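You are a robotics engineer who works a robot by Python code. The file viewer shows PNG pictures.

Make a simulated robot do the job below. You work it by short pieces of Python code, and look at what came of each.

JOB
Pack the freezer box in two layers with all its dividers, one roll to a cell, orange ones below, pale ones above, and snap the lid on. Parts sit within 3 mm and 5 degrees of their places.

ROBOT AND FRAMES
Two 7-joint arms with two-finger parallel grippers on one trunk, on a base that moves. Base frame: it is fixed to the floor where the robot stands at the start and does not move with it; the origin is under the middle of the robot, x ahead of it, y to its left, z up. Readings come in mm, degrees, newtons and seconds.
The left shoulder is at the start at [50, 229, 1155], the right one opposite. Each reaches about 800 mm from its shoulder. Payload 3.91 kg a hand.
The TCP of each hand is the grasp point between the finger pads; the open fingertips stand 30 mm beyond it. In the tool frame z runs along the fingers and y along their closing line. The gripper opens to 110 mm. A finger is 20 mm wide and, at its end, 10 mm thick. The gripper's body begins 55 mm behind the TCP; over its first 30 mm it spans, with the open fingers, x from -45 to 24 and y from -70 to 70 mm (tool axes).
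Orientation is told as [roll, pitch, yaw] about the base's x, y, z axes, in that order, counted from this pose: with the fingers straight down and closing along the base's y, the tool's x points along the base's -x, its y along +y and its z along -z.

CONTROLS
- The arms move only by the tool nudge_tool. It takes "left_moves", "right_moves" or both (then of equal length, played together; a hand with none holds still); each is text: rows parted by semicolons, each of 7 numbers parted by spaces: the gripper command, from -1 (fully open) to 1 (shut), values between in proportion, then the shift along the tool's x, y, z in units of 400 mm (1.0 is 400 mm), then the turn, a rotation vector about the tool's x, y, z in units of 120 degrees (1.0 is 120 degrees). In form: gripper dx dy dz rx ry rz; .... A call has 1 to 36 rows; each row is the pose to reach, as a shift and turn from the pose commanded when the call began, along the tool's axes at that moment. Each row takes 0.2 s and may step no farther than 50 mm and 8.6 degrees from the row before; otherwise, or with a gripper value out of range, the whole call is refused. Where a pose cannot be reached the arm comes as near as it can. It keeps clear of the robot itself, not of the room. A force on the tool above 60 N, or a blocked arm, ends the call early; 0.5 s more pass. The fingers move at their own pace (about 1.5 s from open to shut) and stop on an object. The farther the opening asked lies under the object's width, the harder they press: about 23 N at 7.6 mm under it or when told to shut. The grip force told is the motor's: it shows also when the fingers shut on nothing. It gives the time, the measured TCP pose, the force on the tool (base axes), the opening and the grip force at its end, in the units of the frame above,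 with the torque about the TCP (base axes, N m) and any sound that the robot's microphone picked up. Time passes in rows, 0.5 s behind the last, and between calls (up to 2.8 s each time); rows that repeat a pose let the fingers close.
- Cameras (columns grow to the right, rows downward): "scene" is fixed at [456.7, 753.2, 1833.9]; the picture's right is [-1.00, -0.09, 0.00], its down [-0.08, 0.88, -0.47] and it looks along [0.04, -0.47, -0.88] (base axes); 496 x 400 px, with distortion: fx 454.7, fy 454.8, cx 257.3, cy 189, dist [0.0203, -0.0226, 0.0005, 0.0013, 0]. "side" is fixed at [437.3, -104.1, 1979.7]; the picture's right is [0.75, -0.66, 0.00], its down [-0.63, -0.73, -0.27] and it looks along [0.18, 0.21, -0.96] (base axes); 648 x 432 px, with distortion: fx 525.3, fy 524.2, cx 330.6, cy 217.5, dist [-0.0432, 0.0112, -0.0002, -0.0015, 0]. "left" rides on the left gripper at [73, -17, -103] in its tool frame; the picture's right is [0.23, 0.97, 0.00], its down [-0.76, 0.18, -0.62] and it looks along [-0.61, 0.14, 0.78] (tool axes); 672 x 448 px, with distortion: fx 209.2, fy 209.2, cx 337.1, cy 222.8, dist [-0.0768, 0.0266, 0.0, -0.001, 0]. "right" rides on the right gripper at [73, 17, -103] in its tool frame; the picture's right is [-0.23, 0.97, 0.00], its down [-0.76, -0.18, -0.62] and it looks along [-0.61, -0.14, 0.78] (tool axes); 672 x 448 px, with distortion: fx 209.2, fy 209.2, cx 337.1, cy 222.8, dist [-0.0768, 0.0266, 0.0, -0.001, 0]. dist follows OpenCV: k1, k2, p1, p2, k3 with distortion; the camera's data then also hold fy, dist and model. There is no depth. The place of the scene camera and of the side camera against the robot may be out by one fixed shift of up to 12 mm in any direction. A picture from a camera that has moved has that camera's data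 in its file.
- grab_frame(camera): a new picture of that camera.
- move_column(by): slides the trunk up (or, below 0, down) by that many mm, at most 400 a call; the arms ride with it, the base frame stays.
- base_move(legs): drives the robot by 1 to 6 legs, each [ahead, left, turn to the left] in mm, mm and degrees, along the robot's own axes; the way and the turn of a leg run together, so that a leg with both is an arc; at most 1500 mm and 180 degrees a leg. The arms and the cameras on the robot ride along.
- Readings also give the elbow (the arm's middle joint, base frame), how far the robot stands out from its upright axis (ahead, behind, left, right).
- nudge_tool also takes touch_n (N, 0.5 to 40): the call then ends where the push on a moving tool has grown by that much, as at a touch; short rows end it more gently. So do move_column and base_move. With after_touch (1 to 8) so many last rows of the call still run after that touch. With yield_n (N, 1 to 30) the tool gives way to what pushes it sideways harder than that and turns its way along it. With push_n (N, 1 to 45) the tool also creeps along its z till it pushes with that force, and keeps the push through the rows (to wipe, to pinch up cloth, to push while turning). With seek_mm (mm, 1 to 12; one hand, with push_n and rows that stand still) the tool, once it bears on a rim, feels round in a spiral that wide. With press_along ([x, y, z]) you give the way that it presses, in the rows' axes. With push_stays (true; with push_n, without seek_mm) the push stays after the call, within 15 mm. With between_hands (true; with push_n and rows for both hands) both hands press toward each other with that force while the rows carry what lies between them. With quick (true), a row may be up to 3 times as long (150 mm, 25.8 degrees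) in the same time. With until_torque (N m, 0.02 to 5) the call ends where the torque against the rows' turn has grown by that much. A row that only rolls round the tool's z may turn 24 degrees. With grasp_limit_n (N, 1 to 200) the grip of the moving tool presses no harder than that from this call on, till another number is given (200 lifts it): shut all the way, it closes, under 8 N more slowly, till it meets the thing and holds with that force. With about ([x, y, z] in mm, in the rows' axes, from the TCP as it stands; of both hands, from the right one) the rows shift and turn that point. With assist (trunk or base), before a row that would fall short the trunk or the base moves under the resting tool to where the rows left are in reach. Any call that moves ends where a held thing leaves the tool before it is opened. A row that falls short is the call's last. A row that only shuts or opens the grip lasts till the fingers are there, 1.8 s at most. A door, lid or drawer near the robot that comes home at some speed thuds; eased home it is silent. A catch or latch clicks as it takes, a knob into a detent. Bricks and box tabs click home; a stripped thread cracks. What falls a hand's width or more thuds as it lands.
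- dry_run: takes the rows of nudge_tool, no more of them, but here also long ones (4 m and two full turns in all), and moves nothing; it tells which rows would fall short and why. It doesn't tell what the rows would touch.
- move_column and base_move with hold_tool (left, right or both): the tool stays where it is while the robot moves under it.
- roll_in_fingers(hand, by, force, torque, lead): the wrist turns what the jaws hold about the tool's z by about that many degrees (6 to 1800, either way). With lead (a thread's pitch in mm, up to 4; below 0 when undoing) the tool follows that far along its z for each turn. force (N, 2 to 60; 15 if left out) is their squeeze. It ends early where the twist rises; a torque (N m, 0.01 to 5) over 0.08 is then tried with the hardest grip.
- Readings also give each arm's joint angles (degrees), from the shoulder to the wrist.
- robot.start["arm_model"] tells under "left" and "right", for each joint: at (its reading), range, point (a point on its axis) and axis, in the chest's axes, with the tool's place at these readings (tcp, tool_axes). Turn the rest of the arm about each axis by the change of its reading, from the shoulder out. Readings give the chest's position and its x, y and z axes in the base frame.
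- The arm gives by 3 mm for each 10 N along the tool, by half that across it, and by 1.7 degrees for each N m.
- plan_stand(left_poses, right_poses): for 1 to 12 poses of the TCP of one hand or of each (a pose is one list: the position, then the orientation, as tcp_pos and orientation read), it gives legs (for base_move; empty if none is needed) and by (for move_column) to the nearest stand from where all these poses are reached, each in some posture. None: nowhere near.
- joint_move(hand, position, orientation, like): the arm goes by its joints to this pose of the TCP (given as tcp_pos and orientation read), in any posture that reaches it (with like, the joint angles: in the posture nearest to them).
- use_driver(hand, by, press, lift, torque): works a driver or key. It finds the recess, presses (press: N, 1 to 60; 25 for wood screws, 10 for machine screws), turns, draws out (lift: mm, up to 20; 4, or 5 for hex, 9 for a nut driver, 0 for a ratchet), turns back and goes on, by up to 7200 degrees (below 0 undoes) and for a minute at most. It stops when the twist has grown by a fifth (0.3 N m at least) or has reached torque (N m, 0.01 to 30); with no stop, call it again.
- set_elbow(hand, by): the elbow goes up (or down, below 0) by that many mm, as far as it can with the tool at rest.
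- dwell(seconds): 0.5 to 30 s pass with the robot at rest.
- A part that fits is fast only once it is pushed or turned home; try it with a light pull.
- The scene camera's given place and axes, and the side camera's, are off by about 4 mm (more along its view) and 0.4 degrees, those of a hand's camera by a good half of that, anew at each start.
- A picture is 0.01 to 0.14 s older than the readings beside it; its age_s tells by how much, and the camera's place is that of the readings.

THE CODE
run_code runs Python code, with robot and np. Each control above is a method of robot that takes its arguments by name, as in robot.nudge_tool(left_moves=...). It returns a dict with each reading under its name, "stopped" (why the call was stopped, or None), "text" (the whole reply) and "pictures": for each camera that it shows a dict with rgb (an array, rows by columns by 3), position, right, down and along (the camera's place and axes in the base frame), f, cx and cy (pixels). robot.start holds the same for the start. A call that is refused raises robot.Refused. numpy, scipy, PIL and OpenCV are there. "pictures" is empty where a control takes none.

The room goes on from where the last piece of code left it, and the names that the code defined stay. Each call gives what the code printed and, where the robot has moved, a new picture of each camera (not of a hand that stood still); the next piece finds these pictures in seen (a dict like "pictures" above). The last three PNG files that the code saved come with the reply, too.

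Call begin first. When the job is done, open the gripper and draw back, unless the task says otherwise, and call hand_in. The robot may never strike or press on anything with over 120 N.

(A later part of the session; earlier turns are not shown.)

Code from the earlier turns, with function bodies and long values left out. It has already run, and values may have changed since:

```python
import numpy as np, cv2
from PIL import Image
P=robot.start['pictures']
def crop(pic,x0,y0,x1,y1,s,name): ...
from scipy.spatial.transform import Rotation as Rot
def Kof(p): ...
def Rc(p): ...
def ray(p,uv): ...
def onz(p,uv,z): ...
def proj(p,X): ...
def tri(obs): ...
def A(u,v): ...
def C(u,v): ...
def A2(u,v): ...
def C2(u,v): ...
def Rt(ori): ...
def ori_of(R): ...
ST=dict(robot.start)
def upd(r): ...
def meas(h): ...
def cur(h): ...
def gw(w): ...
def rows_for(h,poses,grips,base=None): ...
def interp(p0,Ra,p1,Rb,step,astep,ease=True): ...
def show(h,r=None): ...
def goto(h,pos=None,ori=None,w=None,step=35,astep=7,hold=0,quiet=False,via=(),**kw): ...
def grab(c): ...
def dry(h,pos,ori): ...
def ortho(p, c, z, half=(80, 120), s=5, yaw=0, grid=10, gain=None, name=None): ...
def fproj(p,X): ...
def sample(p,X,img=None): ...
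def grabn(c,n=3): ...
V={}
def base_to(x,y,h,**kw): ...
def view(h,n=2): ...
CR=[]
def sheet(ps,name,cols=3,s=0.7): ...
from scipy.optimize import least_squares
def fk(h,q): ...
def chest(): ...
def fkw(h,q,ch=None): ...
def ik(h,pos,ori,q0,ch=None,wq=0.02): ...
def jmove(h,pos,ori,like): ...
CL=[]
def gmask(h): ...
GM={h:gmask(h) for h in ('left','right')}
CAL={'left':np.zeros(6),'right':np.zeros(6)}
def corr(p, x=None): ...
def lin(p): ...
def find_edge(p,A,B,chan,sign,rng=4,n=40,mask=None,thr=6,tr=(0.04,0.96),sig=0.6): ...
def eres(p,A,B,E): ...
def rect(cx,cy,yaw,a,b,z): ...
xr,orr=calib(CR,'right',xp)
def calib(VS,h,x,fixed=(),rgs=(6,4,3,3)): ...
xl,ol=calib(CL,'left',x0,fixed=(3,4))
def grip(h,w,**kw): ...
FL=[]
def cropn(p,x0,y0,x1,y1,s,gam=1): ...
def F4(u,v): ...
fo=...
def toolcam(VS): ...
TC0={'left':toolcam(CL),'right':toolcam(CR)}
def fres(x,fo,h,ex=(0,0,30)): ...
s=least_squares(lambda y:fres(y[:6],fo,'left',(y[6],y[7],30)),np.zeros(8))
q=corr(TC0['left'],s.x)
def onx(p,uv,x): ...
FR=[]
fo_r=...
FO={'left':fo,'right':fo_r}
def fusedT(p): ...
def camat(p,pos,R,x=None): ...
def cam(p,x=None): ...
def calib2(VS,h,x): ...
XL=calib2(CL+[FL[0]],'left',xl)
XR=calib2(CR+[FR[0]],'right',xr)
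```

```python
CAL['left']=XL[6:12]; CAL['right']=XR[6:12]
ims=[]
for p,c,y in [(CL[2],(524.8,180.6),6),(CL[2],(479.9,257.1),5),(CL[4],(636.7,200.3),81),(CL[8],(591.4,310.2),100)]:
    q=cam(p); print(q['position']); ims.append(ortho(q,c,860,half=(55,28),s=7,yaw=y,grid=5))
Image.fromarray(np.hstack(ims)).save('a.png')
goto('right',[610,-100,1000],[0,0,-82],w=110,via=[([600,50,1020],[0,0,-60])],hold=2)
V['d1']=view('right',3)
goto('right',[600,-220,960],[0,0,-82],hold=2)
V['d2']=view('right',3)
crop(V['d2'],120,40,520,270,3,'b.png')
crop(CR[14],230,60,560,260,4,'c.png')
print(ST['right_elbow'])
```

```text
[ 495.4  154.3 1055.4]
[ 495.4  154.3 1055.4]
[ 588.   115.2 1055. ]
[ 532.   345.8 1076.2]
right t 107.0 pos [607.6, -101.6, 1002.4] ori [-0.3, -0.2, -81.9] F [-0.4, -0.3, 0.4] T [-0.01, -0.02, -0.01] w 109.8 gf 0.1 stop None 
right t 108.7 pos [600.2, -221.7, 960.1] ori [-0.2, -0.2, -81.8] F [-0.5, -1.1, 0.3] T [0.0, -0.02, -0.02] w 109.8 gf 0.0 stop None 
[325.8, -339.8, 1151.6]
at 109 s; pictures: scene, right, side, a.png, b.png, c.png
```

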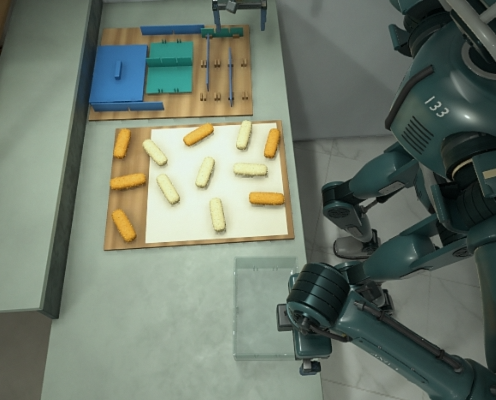

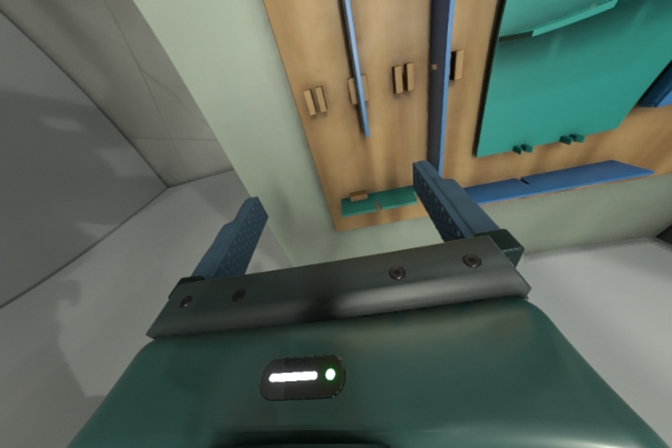

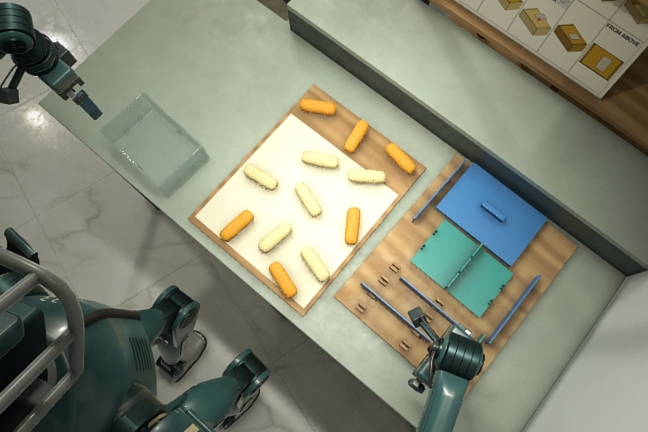

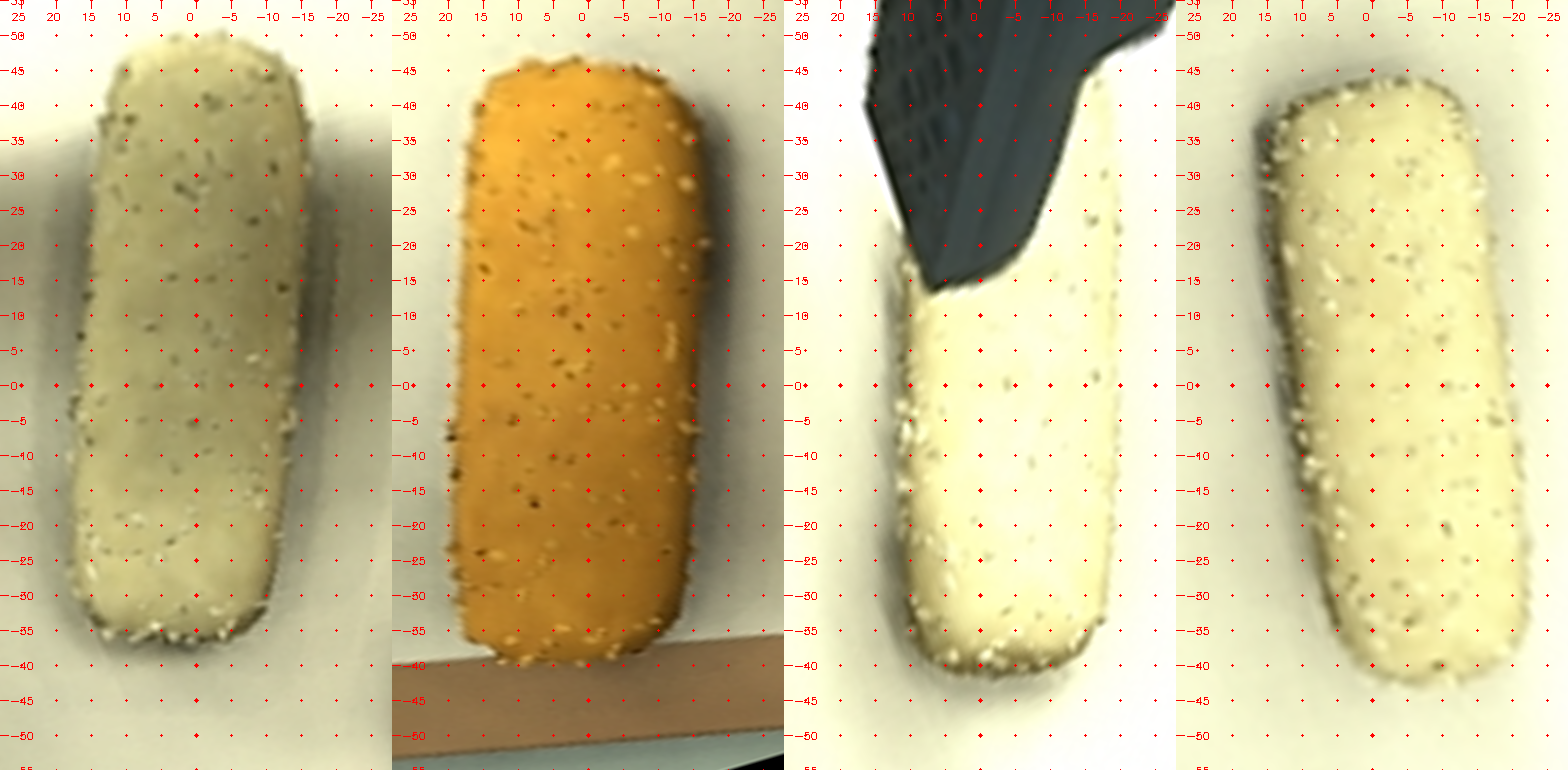

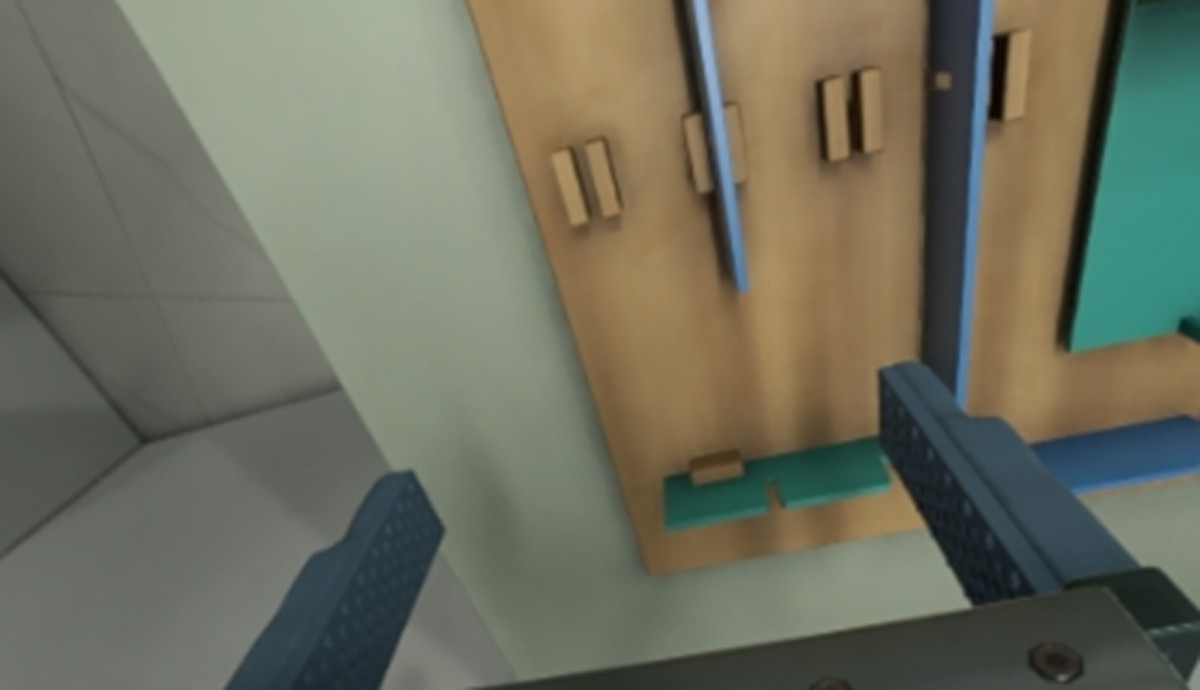

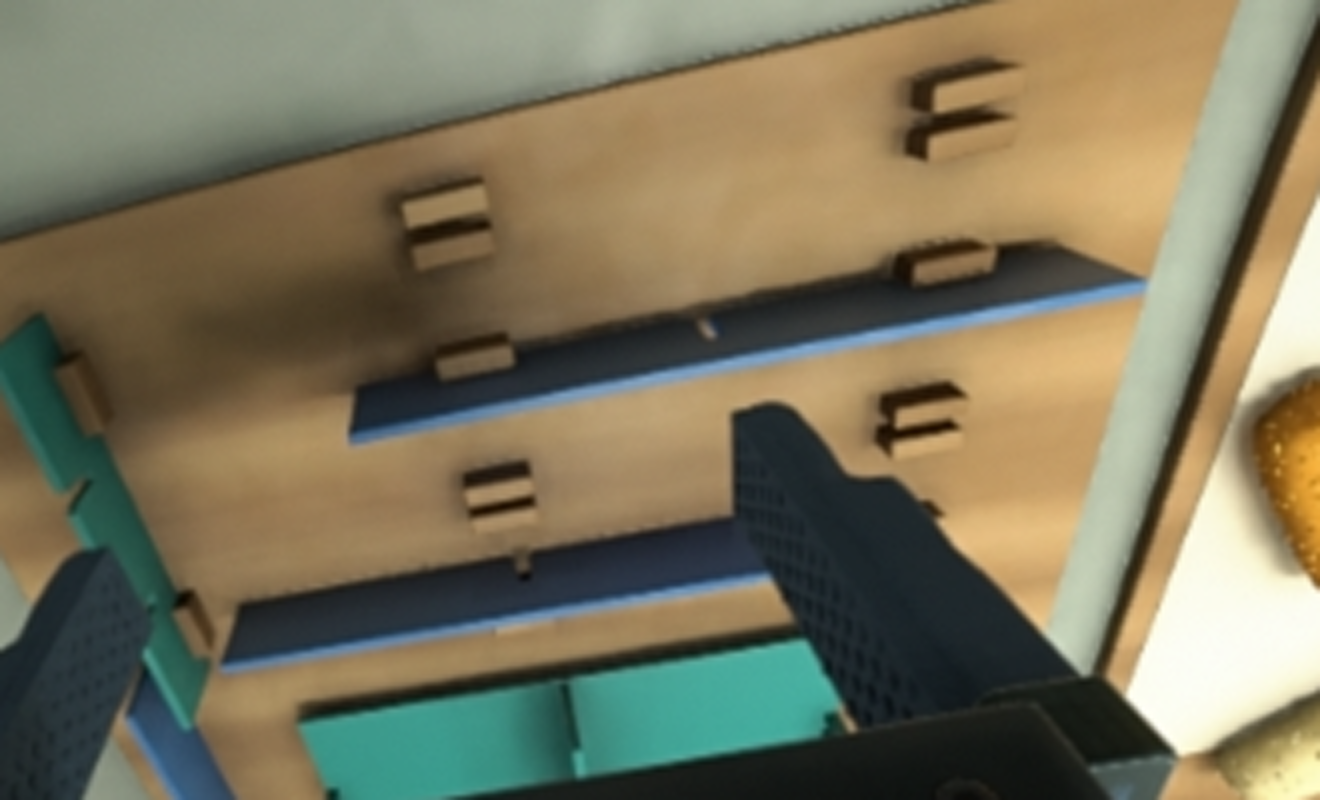

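```python
import itertools
def Rz(a): return Rot.from_euler('z',a,degrees=True).as_matrix()
SG=np.array(list(itertools.product((-1,1),repeat=3)))
def boxc(c,R,dim): return np.array(c)+(SG*np.array(dim)/2)@R.T
def sil_edges(q,c,R,dim):
    l=R.T@(q['position']-np.array(c)); Cn=boxc(c,R,dim); out=[]
    vis=lambda ax,s: s*l[ax]>dim[ax]/2
    cu=fproj(q,np.array(c,float))
    for i in range(8):
        for j in range(i+1,8):
            d=SG[i]!=SG[j]
            if d.sum()!=1: continue
            a1,a2=np.where(~d)[0]
            if vis(a1,SG[i][a1])!=vis(a2,SG[i][a2]):
                # order so that the normal points inside
                n=np.cross(Cn[i]-q['position'],Cn[j]-q['position'])
                out.append((i,j) if n@(np.array(c)-q['position'])>0 else (j,i))
    return out
def chan(p,kind):
    r=p['rgb'].astype(float)
    if kind=='blue': return r[...,2]-r[...,0]
    if kind=='green': return r[...,1]-r[...,0]
    if kind=='dark': return -r.mean(2)
    if kind=='gray': return r.mean(2)
    if kind=='nred': return -r[...,0]
def fitbox(qs,model,x0,kind,free=None,rgs=(5,3,2),masks=None,thr=5,verbose=True,use=None,prior=None):
    x=np.array(x0,float); free=list(range(len(x))) if free is None else list(free)
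    for rg in rgs:
        c,R,dim=model(x); Cn=boxc(c,R,dim); obs=[]
        for vi,q in enumerate(qs):
            ch=chan(q,kind); m=(masks[vi] if masks else GM.get(q.get('hand')))
            for i,j in sil_edges(q,c,R,dim):
                Ln=np.linalg.norm(Cn[i]-Cn[j])
                if Ln<8 or (use and not use(SG[i],SG[j])): continue
                E=find_edge(q,Cn[i],Cn[j],ch,+1,rng=rg,n=int(max(8,Ln/4)),mask=m,thr=thr,tr=(0.08,0.92))
                if len(E)>2: obs.append((vi,i,j,E))
        def f(y):
            xx=x.copy(); xx[free]=y; Cn=boxc(*model(xx))
            e=np.concatenate([eres(qs[vi],Cn[i],Cn[j],E) for vi,i,j,E in obs])
            e=np.sign(e)*np.sqrt(np.log1p((e/0.5)**2))*0.5
            return e if prior is None else np.r_[e,(xx-x0)[free]/np.array(prior)[free]]
        s=least_squares(f,x[free]); x[free]=s.x
    if verbose: print(np.round(x,2).tolist(),'n',len(s.fun),'med',np.round(np.median(abs(s.fun)),2))
    return x
def overlay(q,segs,name=None,s=4,pad=25,gam=1,box=None):
    pts=[fproj(q,A+(B-A)*np.linspace(0,1,30)[:,None]) for A,B in segs]; al=np.vstack(pts)
    H,W=q['rgb'].shape[:2]
    x0,y0,x1,y1=box or (int(max(0,al[:,0].min()-pad)),int(max(0,al[:,1].min()-pad)),int(min(W,al[:,0].max()+pad)),int(min(H,al[:,1].max()+pad)))
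    im=np.ascontiguousarray(cropn(q,x0,y0,x1,y1,s,gam))
    for pp in pts:
        for u,v in pp: cv2.circle(im,(int(round((u-x0+.5)*s-.5)),int(round((v-y0+.5)*s-.5))),1,(255,0,0),-1)
    if name: Image.fromarray(im).save(name)
    return im
def bsegs(q,c,R,dim):
    Cn=boxc(c,R,dim); return [(Cn[i],Cn[j]) for i,j in sil_edges(q,c,R,dim)]
def mdiv(x): return np.array([x[0],x[1],x[3]-x[6]/2]),Rz(x[2]),(x[4],x[5],x[6])
QS=[cam(p) for p in [CR[2],CR[3],CR[9],CR[12],CR[13],CR[14],V['d1'],V['d2']]]
xb1=fitbox(QS,mdiv,[611,-109,98,882,186,3,34],'blue',rgs=(8,5,3,2))
xb2=fitbox(QS,mdiv,[680,-156,98,882,186,3,34],'blue',rgs=(8,5,3,2))
xg=fitbox(QS[3:],mdiv,[656,-273,8,882,122,3,34],'green',rgs=(8,5,3,2))
overlay(QS[5],bsegs(QS[5],*mdiv(xb1))+bsegs(QS[5],*mdiv(xb2))+bsegs(QS[5],*mdiv(xg)),'a.png')
overlay(QS[7],bsegs(QS[7],*mdiv(xg)),'b.png',s=8);
```

```text
[616.16, -106.8, 98.27, 884.44, 187.32, 2.06, 42.27] n 621 med 0.39
[686.18, -153.92, 97.76, 881.75, 186.06, 3.54, 32.09] n 594 med 0.33
[662.56, -272.74, 7.86, 879.4, 122.91, 2.33, 32.82] n 235 med 0.15
at 109 s; pictures: a.png, b.png
```

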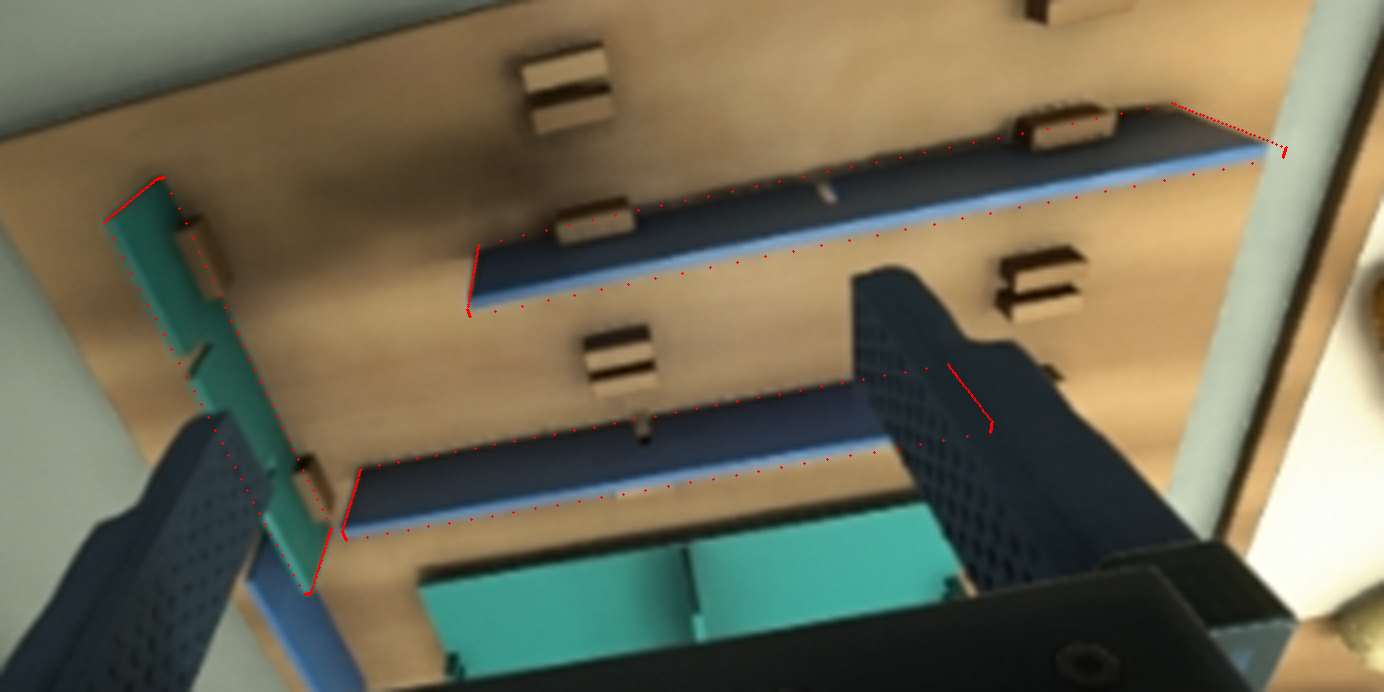

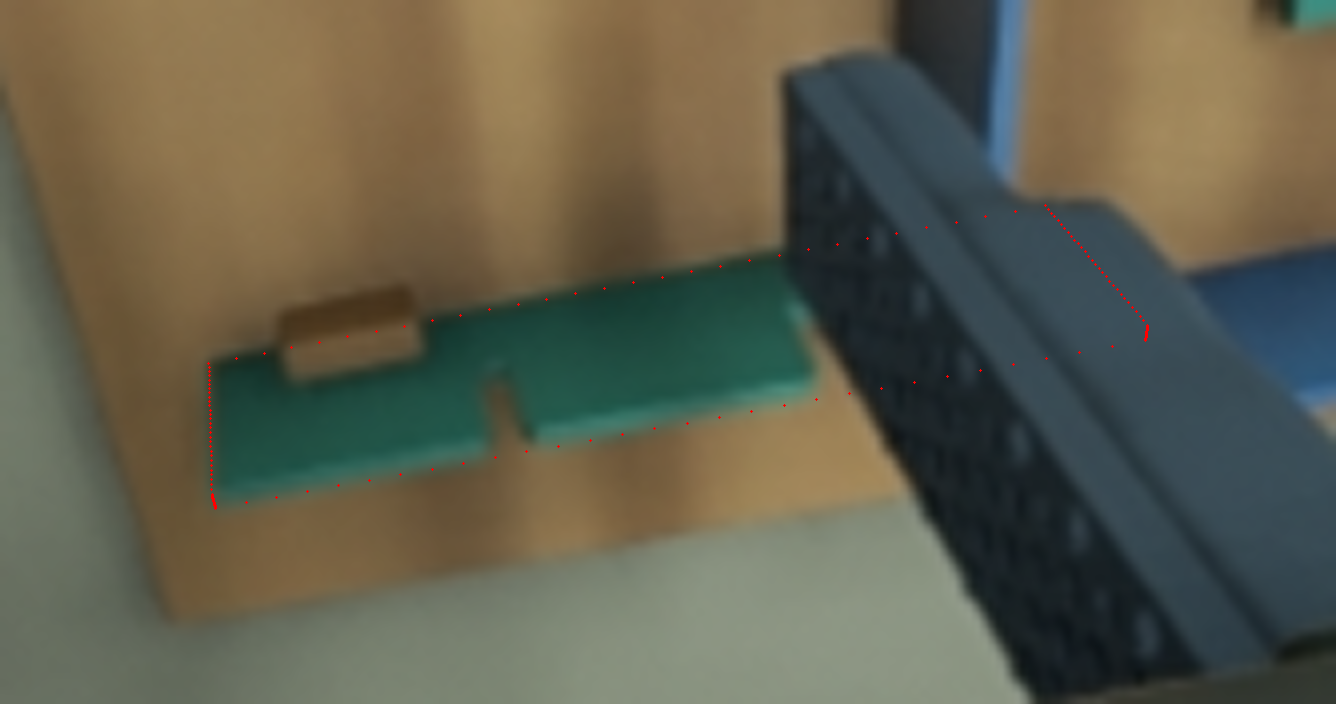

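```python
def view(h,n=2):
    p=grabn(h,n); p['tcp']=np.array(ST[h+'_tcp_pos'],float); p['ori']=np.array(ST[h+'_orientation'],float); p['hand']=h; p['w']=ST[h+'_width']; p['q']=list(ST[h+'_joint angles'])
    p['cmd']=cur(h); return p
def camc(p): return camat(p,*p['cmd'])
def tmask(p,extra=()):
    # mask of gripper body and fingers for this opening
    h=p['hand']; t=corr(TC0[h],CAL[h]); m=np.ones((448,672),np.uint8); w=p['w']/2
    body=[(0,400),(95,285),(112,262),(168,222),(508,272),(545,335),(672,420),(672,448),(0,448)] if h=='left' else [(55,448),(140,330),(175,277),(492,231),(535,290),(660,448)]
    cv2.fillPoly(m,[np.array(body)],0)
    boxes=[((0,s*(w+6),14),(21,12,33)) for s in (-1,1)]+[((0,s*(w+9),-25),(21,18,56)) for s in (-1,1)]+list(extra)
    for c,d in boxes:
        cv2.fillConvexPoly(m,cv2.convexHull(np.round(fproj(t,boxc(c,np.eye(3),d))).astype(np.int32)),0)
    return cv2.erode(m,np.ones((5,5),np.uint8))
def mdiv(x):
    R=Rz(x[2])@Rot.from_euler('x',x[7],degrees=True).as_matrix()
    return np.array([x[0],x[1],x[3]])-R[:,2]*x[6]/2,R,(x[4],x[5],x[6])
QS=[cam(p) for p in [CR[2],CR[3],CR[9],CR[12],CR[13],CR[14],V['d1'],V['d2']]]
xb1=fitbox(QS,mdiv,[615,-107,98,880,186,3,32.5,0],'blue',rgs=(8,5,3,2))
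xb2=fitbox(QS,mdiv,[686,-154,98,880,186,3,32.5,0],'blue',rgs=(8,5,3,2))
goto('right',[662,-250,960],[0,0,8],hold=2,via=[([620,-220,970],[0,0,-30])]); V['g0']=view('right')
goto('right',[662,-273,930],[0,0,8],w=40,hold=5); V['g1']=view('right')
print(ST['right_elbow'],ST['right_joint angles'])
ps=[CR[13],CR[14],V['d2'],V['g0'],V['g1']]
xg=fitbox([cam(p) for p in ps],mdiv,[662.5,-272.7,7.9,879.5,123,3,32.5,0],'green',masks=[tmask(p) for p in ps])
xg1=fitbox([camc(p) for p in ps[-2:]],mdiv,xg,'green',masks=[tmask(p) for p in ps[-2:]],free=(0,1,2,3))
q=camc(V['g1']); overlay(q,bsegs(q,*mdiv(xg1)),'a.png',s=5,pad=40);
```

```text
[614.93, -106.92, 98.18, 889.12, 188.62, -0.56, 53.2, -2.33] n 651 med 0.38
[686.29, -153.9, 97.76, 881.77, 186.22, 3.33, 32.1, 0.39] n 594 med 0.33
right t 112.8 pos [660.8, -251.8, 962.4] ori [0.1, 0.3, 7.9] F [0.1, 0.1, 0.5] T [0.01, 0.0, -0.03] w 109.8 gf 0.1 stop None 
FELL SHORT [ 662. -273.  930.] [ 661.5 -252.   959.6]
time: 113.9
left_tcp_pos: [399.3, 600.7, 1098.7]
left_orientation: [0.2, -0.1, 9.0]
left_force: [0.0, -0.1, 0.7]
left_wrist_torque: [-0.01, 0.02, -0.01]
left_width: 110.2
left_grip_force: 0.0
left_joint angles: [111.0, 78.2, -89.0, 108.6, 101.1, -108.9, 32.2]
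left_elbow: [132.1, 690.0, 1186.4]
right_tcp_pos: [661.5, -252.0, 959.6]
right_orientation: [0.2, 0.0, 7.8]
right_force: [-0.3, 0.4, 0.2]
right_wrist_torque: [0.01, 0.02, 0.01]
right_width: 39.7
right_grip_force: 0.1
right_joint angles: [88.5, 64.6, -89.2, 70.9, -90.4, 89.2, -172.6]
right_elbow: [365.8, -311.0, 1154.1]
right hand out of reach, approached as far as the arm can: row 1 (row 1: joint 7 at its end (1 is at the shoulder); short by 17.0 mm and 0.0 degrees)
right joints allow a turn about the tool's z of: [340.0, 0.0]
trunk travel left (down, up): [-380.0, 123.0]
robot x, y, heading: [90.3, 150.7, 9.0]
stands out: [547.0, 295.0, 589.0, 557.0]
chest position: [90.0, 150.8, 1156.6]
chest axes: [[0.9876, 0.1569, 0.0], [-0.1569, 0.9876, 0.0], [0.0, 0.0, 1.0]]
right t 113.9 pos [661.5, -252.0, 959.6] ori [0.2, 0.0, 7.8] F [-0.3, 0.4, 0.2] T [0.01, 0.02, 0.01] w 39.7 gf 0.1 stop None 
[365.8, -311.0, 1154.1] [88.5, 64.6, -89.2, 70.9, -90.4, 89.2, -172.6]
[662.08, -272.48, 8.12, 879.09, 121.29, 3.27, 32.2, -0.79] n 301 med 0.22
[662.15, -272.84, 8.3, 878.16, 121.29, 3.27, 32.2, -0.79] n 151 med 0.49
at 114 s; pictures: scene, right, side, a.png
```

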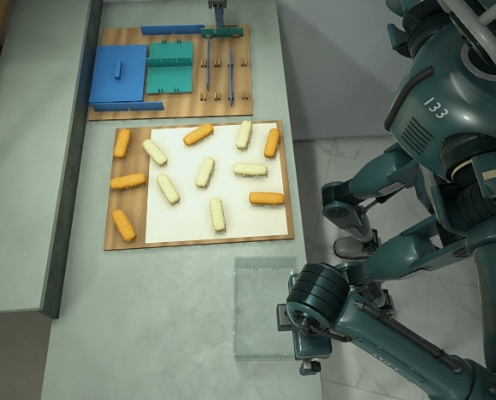

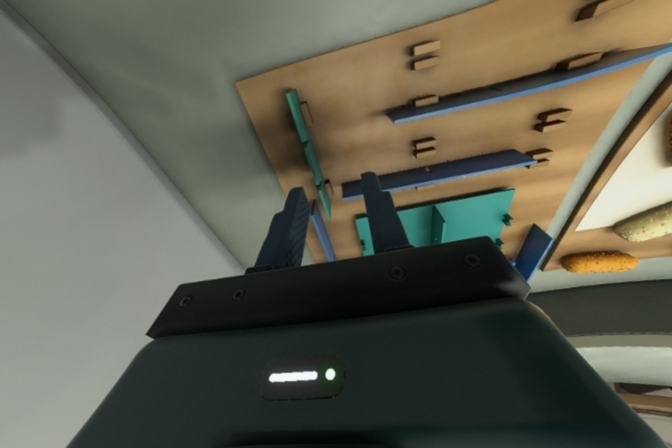

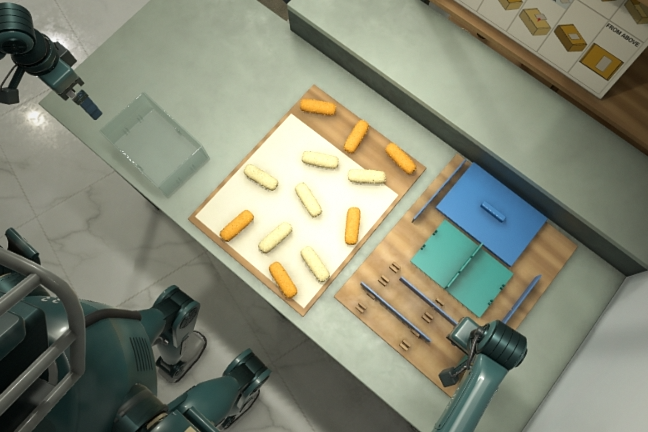

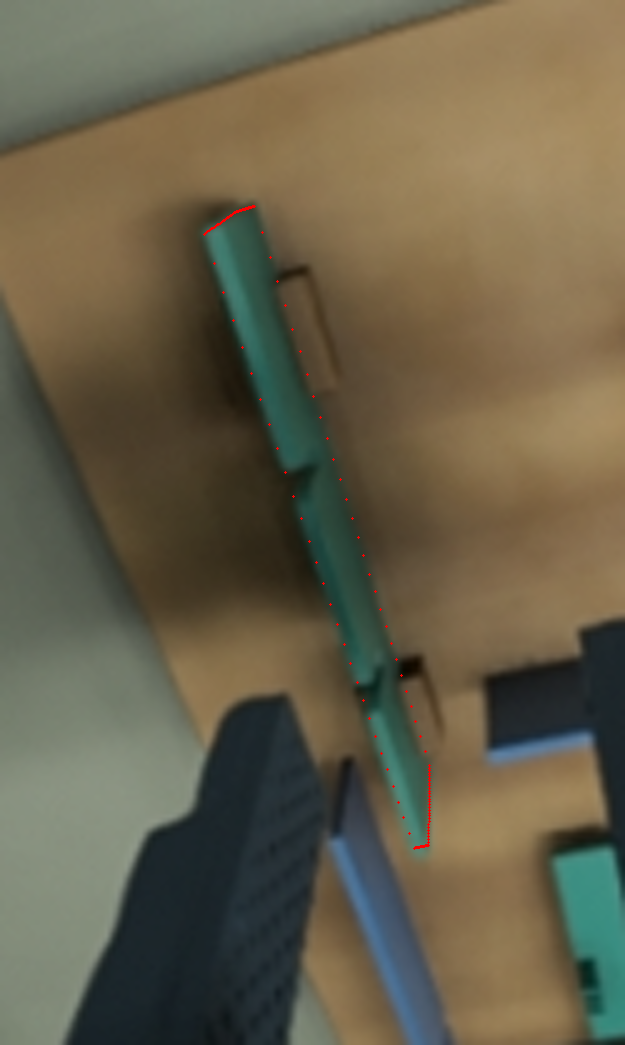

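```python
goto('right',[662,-260,975],[0,0,-80],quiet=True)
goto('right',[655,-273,960],[0,0,-172],hold=2); V['g2']=view('right')
goto('right',[662,-273,925],[0,0,-172],w=40,hold=3); V['g3']=view('right')
print(ST['right_elbow'],ST['right_joint angles'])
ps=[CR[13],CR[14],V['d2'],V['g0'],V['g1'],V['g2'],V['g3']]
xg=fitbox([cam(p) for p in ps],mdiv,[662.5,-272.7,7.9,879.5,123,3,32.5,0],'green',masks=[tmask(p) for p in ps])
for p in ps[-2:]:
    xg1=fitbox([camc(p)],mdiv,xg,'green',masks=[tmask(p)],free=(0,1,2))
q=camc(V['g3']); overlay(q,bsegs(q,*mdiv(xg1)),'a.png',s=5,pad=40);
```

```text
right t 121.4 pos [653.5, -273.5, 959.7] ori [0.3, -0.1, -171.9] F [0.1, 0.7, -0.8] T [-0.02, 0.04, 0.01] w 39.7 gf 0.1 stop None 
right t 122.4 pos [661.1, -274.5, 926.2] ori [0.2, 0.0, -171.9] F [-0.6, -0.3, -0.1] T [0.02, 0.0, 0.03] w 39.7 gf 0.1 stop None 
[367.2, -313.3, 1144.0] [81.7, 64.6, -86.8, 66.7, -91.8, 84.7, 3.1]
[662.54, -271.85, 8.06, 879.17, 122.12, 4.26, 32.4, -2.81] n 382 med 0.23
[663.61, -272.25, 8.04, 879.17, 122.12, 4.26, 32.4, -2.81] n 42 med 0.08
[662.68, -271.45, 8.16, 879.17, 122.12, 4.26, 32.4, -2.81] n 38 med 0.13
at 122 s; pictures: scene, right, side, a.png
```

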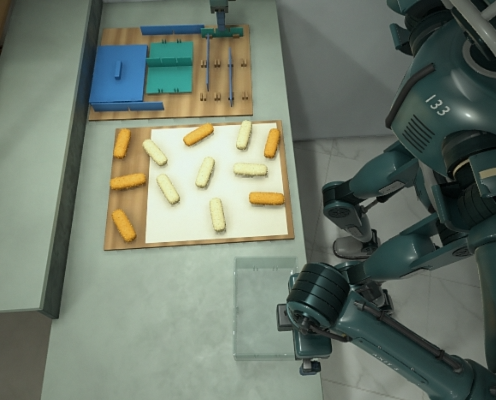

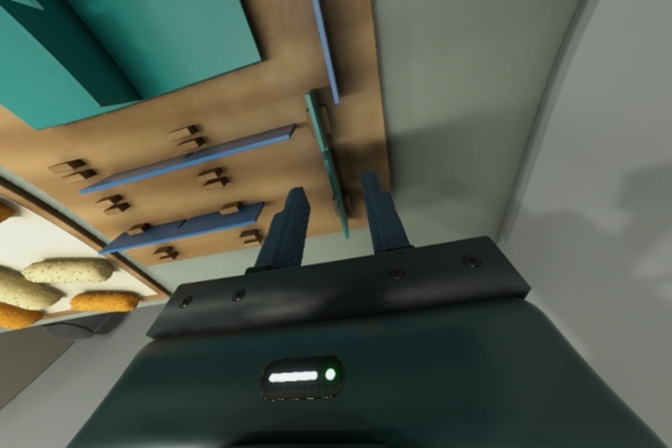

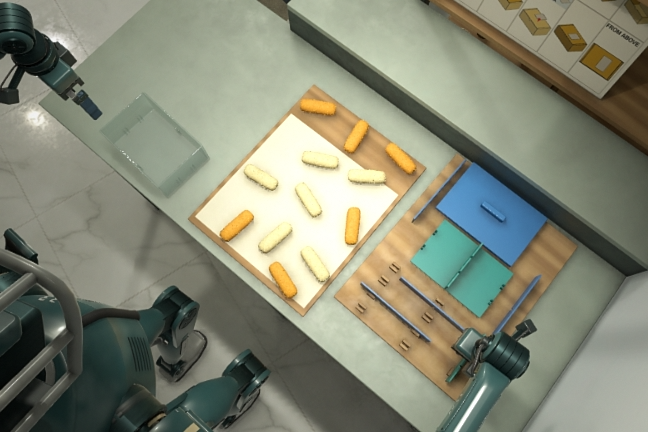

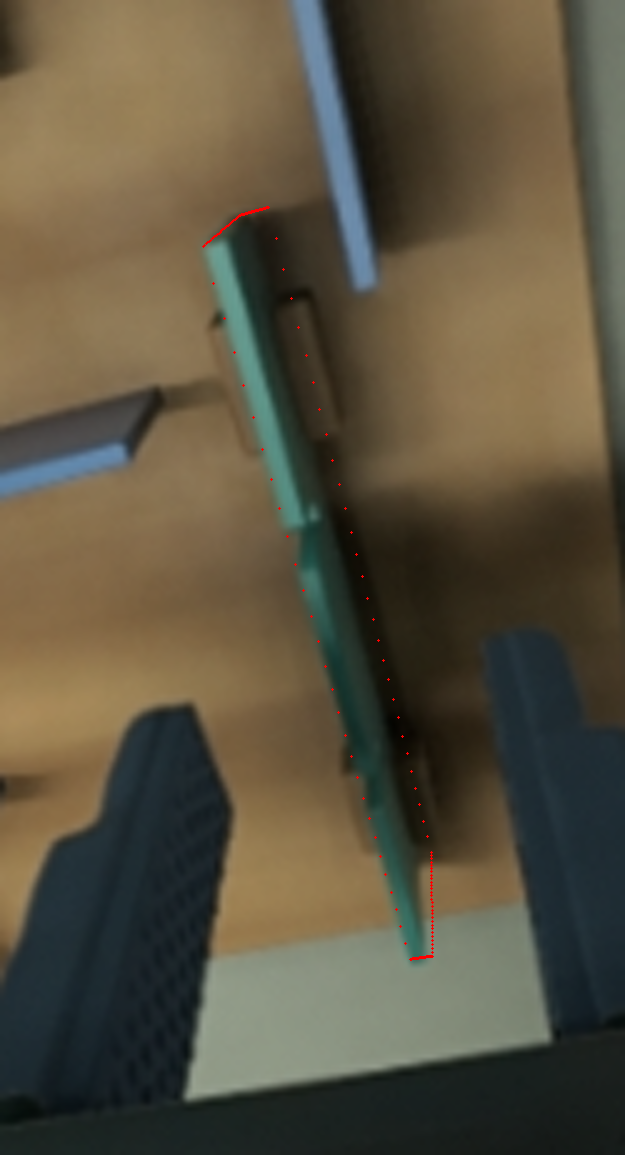

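```python
goto('right',[662.7,-271.3,915],[0,0,-171.9],w=24,hold=2,quiet=True)
r=goto('right',[662.7,-271.3,891],[0,0,-171.9],step=6,touch_n=4)
V['g4']=view('right')
if not r['stopped']:
    grip('right',0,n=5); V['g5']=view('right')
    r=goto('right',[662.7,-271.3,915],step=6,touch_n=6)
    r=goto('right',[662.7,-271.3,990],hold=2)
    V['g6']=view('right')
Image.fromarray(np.hstack([cropn(V[k],270,50,400,270,4) for k in ('g4','g5','g6')])).save('a.png')
```

```text
right t 124.5 pos [661.6, -272.7, 890.7] ori [0.2, -0.1, -171.9] F [-0.2, 0.4, 0.8] T [0.02, -0.03, 0.0] w 23.9 gf 0.0 stop None 
right t 126.1 pos [661.5, -273.2, 890.7] ori [0.3, -0.1, -172.0] F [-0.3, -0.9, 0.3] T [-0.07, -0.04, -0.03] w 2.4 gf 23.1 stop None 
right t 127.5 pos [661.3, -272.5, 915.0] ori [0.2, -0.1, -171.9] F [0.0, 0.2, 1.0] T [0.01, 0.0, -0.02] w 2.4 gf 22.9 stop None 
right t 128.9 pos [662.7, -270.6, 990.2] ori [0.2, -0.1, -171.9] F [-0.4, 0.9, 0.0] T [0.0, -0.02, 0.01] w 2.4 gf 22.5 stop None
at 129 s; pictures: scene, right, side, a.png
```

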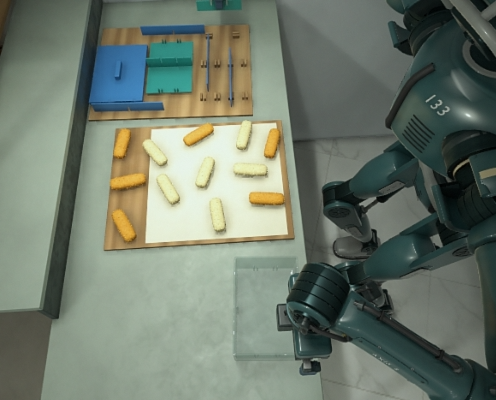

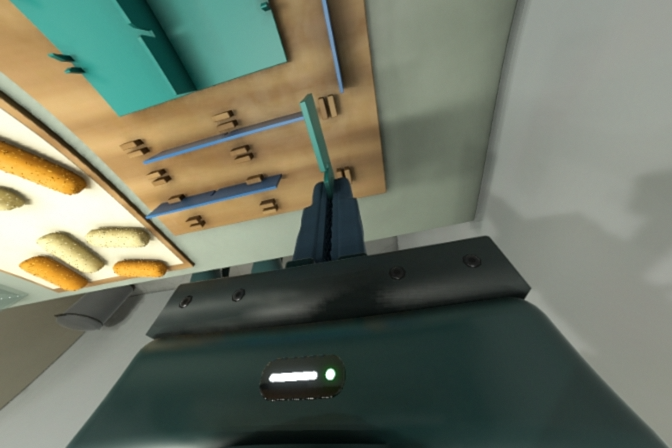

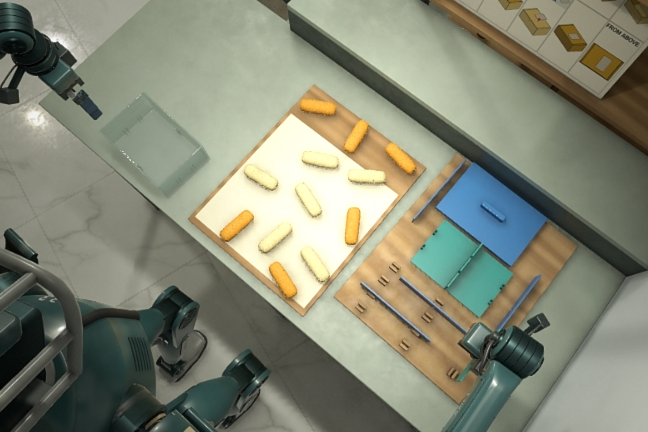

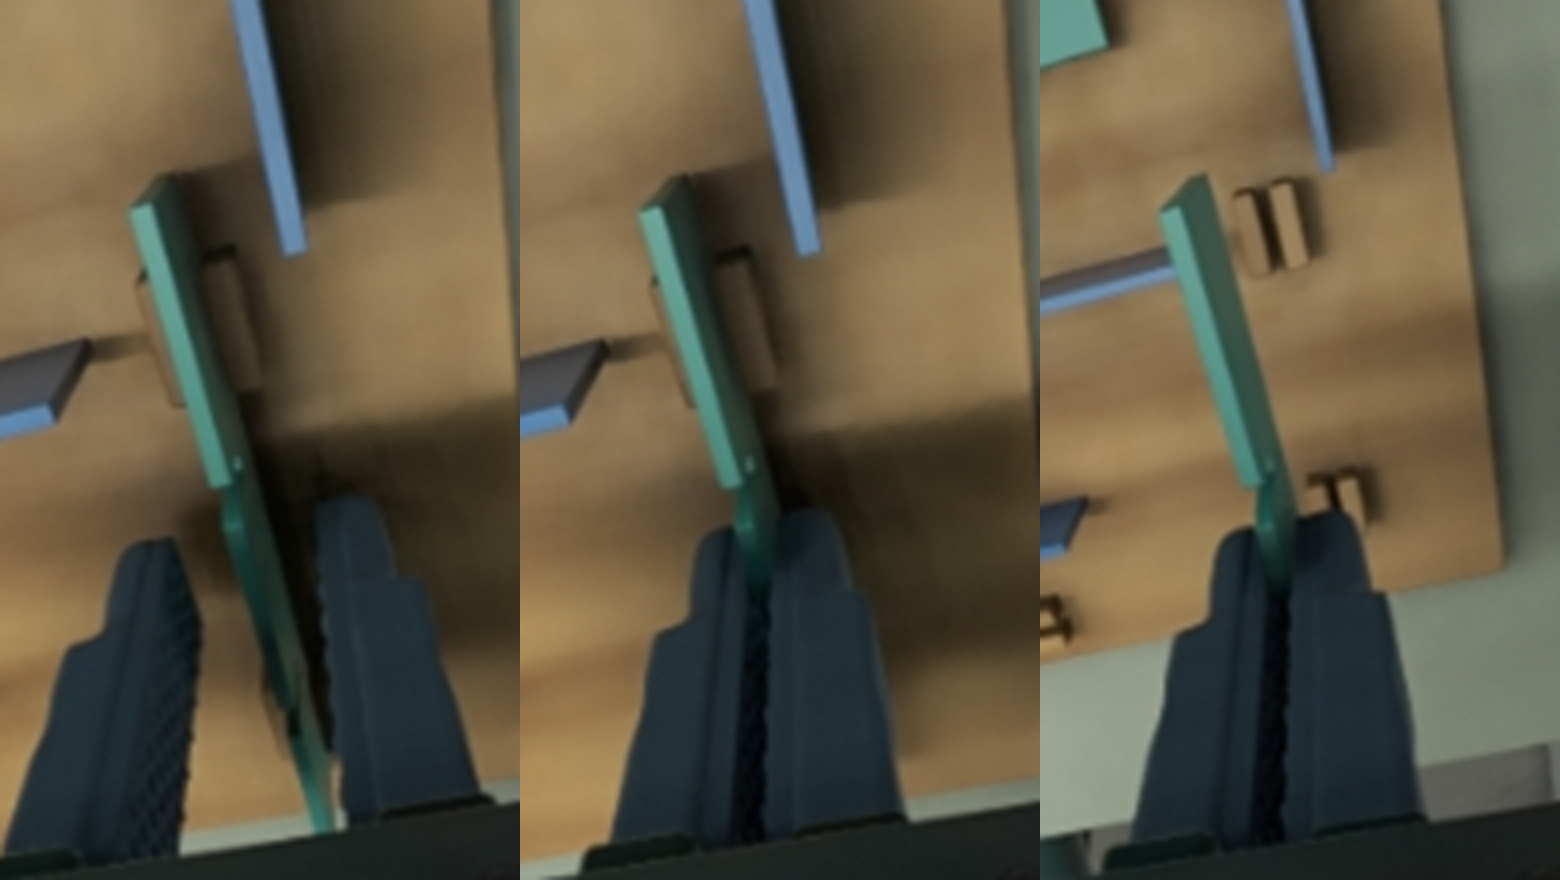

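```python
print(onz(P['left'],(510,275),0),onz(P['left'],(568,301),0),onz(P['left'],(605,277),0))
goto('right',[480,-60,1060],[0,0,-171],via=[([640,-250,1060],None)])
r=base_to(50,480,6)
print(ST['left_tcp_pos'],ST['right_tcp_pos'],ST['right_width'])
goto('left',[450,560,1000],[0,0,6],via=[([440,620,1100],None)],hold=2); V['b2']=view('left',3)
ortho(cam(V['b2']),(457,521),918,yaw=6,name='a.png',gain=(10,97));
```

```text
[1433.8 2351.9    0. ] [1698.8 3404.7    0. ] [1245.2 3323.9    0. ]
right t 132.4 pos [478.5, -59.6, 1059.1] ori [0.4, -0.3, -171.1] F [0.4, 0.5, -0.2] T [-0.03, 0.01, 0.02] w 2.4 gf 22.4 stop None 
base [[11.357562584672117, 331.52418580268807, 0.0], [0, 0, -3.027136986495247]] -> [47.5, 477.6, 6.5] [47.3, 478.5, 1165.4] [0.9942, 0.1079, 0.0] stop None out [453.0, 295.0, 590.0, 572.0]
[380.9, 912.7, 1097.5] [426.4, 247.6, 1059.3] 2.4
left t 140.3 pos [449.5, 558.8, 999.7] ori [0.1, -0.1, 6.2] F [0.4, -0.3, 0.0] T [-0.02, 0.0, -0.02] w 110.2 gf 0.0 stop None
at 140 s; pictures: scene, right, left, side, a.png
```

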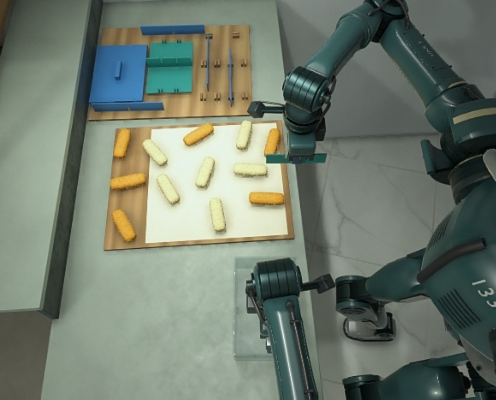

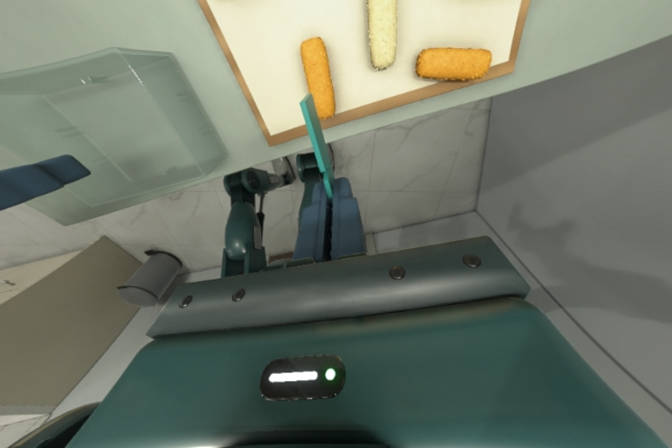

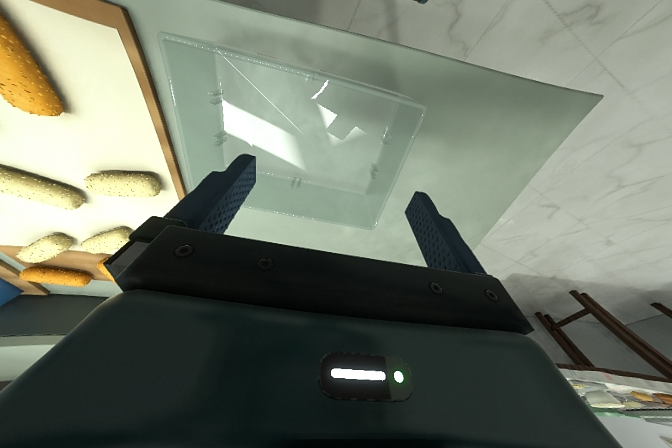

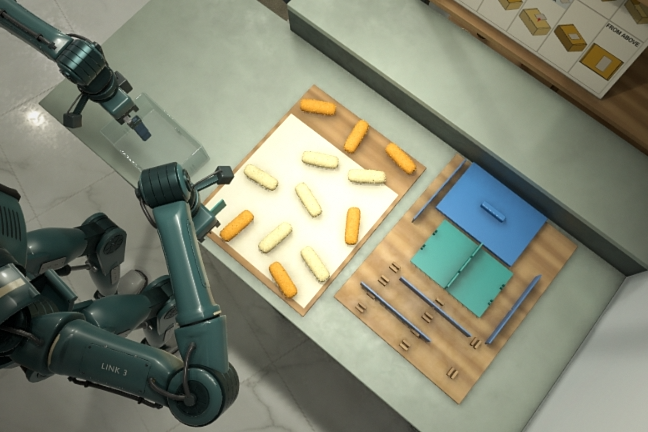

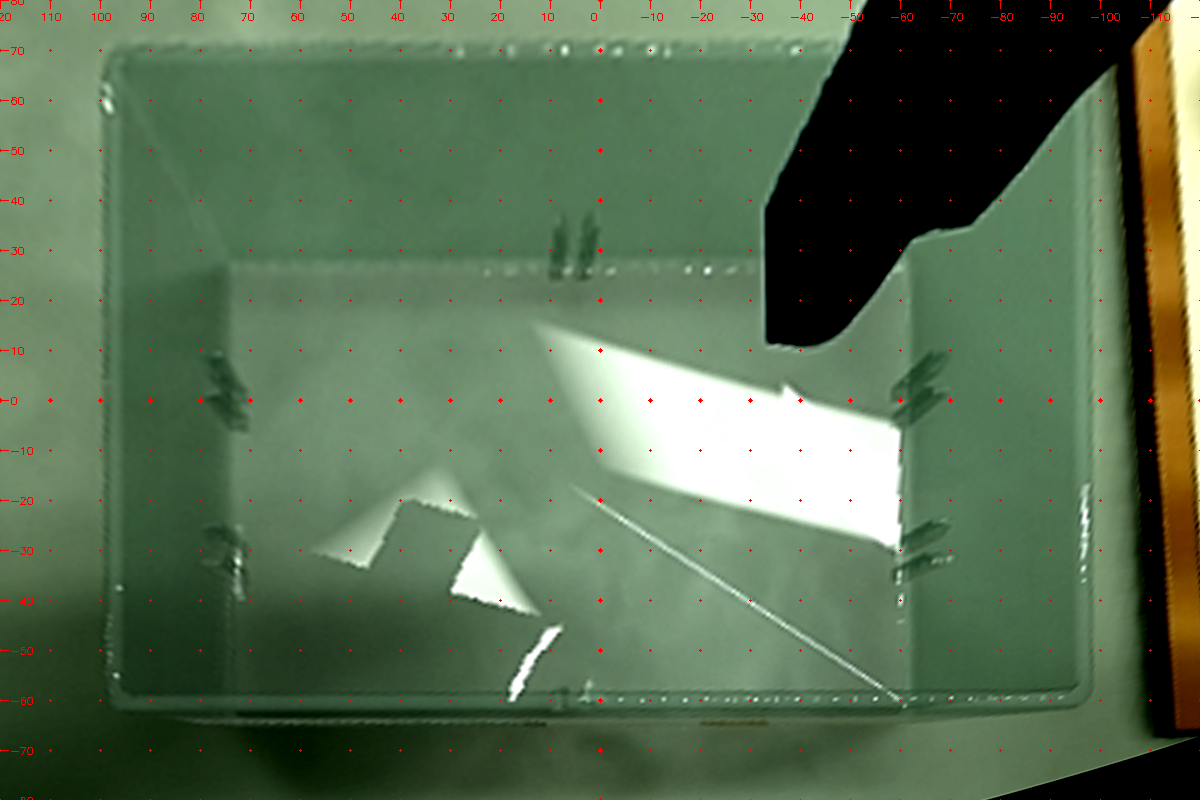

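```python
BL=[V['b2']]
grip('left',4)
for pos,o in [([500,535,985],[0,0,6]),([460,560,985],[0,0,96]),([460,480,985],[0,0,-84]),([455,560,975],[0,0,-84])]:
    t=dry('left',pos,o)
    if 'every row' not in t: print(pos,o,t); continue
    r=goto('left',pos,o,hold=2); BL.append(view('left',3))
ims=[ortho(cam(p),(461,522),847,half=(85,120),s=3.2,yaw=6,gain=(10,97)) for p in BL[1:]]
Image.fromarray(np.vstack([np.hstack(ims[:2]),np.hstack(ims[2:4])])).save('a.png')
ims=[ortho(cam(p),(461,522),918,half=(85,120),s=3.2,yaw=6,gain=(10,97)) for p in BL[1:]]
Image.fromarray(np.vstack([np.hstack(ims[:2]),np.hstack(ims[2:4])])).save('b.png')
```

```text
left t 142.5 pos [449.5, 558.9, 999.9] ori [0.1, -0.1, 6.2] F [0.4, -0.2, 0.3] T [0.01, -0.01, 0.02] w 4.7 gf 0.1 stop None 
left t 143.9 pos [499.4, 535.0, 985.9] ori [0.2, -0.1, 6.1] F [0.1, 0.5, -0.2] T [0.02, -0.01, -0.03] w 4.7 gf 0.0 stop None 
left t 147.6 pos [460.2, 559.4, 985.5] ori [0.0, -0.2, 96.1] F [-0.4, 0.1, -0.7] T [0.03, -0.03, 0.02] w 4.7 gf 0.0 stop None 
left t 153.7 pos [458.2, 478.6, 983.8] ori [0.0, 0.1, -84.0] F [0.1, -0.6, -0.4] T [0.01, 0.02, -0.01] w 4.7 gf 0.1 stop None 
left t 155.2 pos [453.3, 560.6, 975.1] ori [0.0, 0.1, -83.9] F [0.2, -0.1, 0.5] T [0.03, 0.0, 0.04] w 4.7 gf 0.0 stop None
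at 155 s; pictures: scene, left, side, a.png, b.png
```

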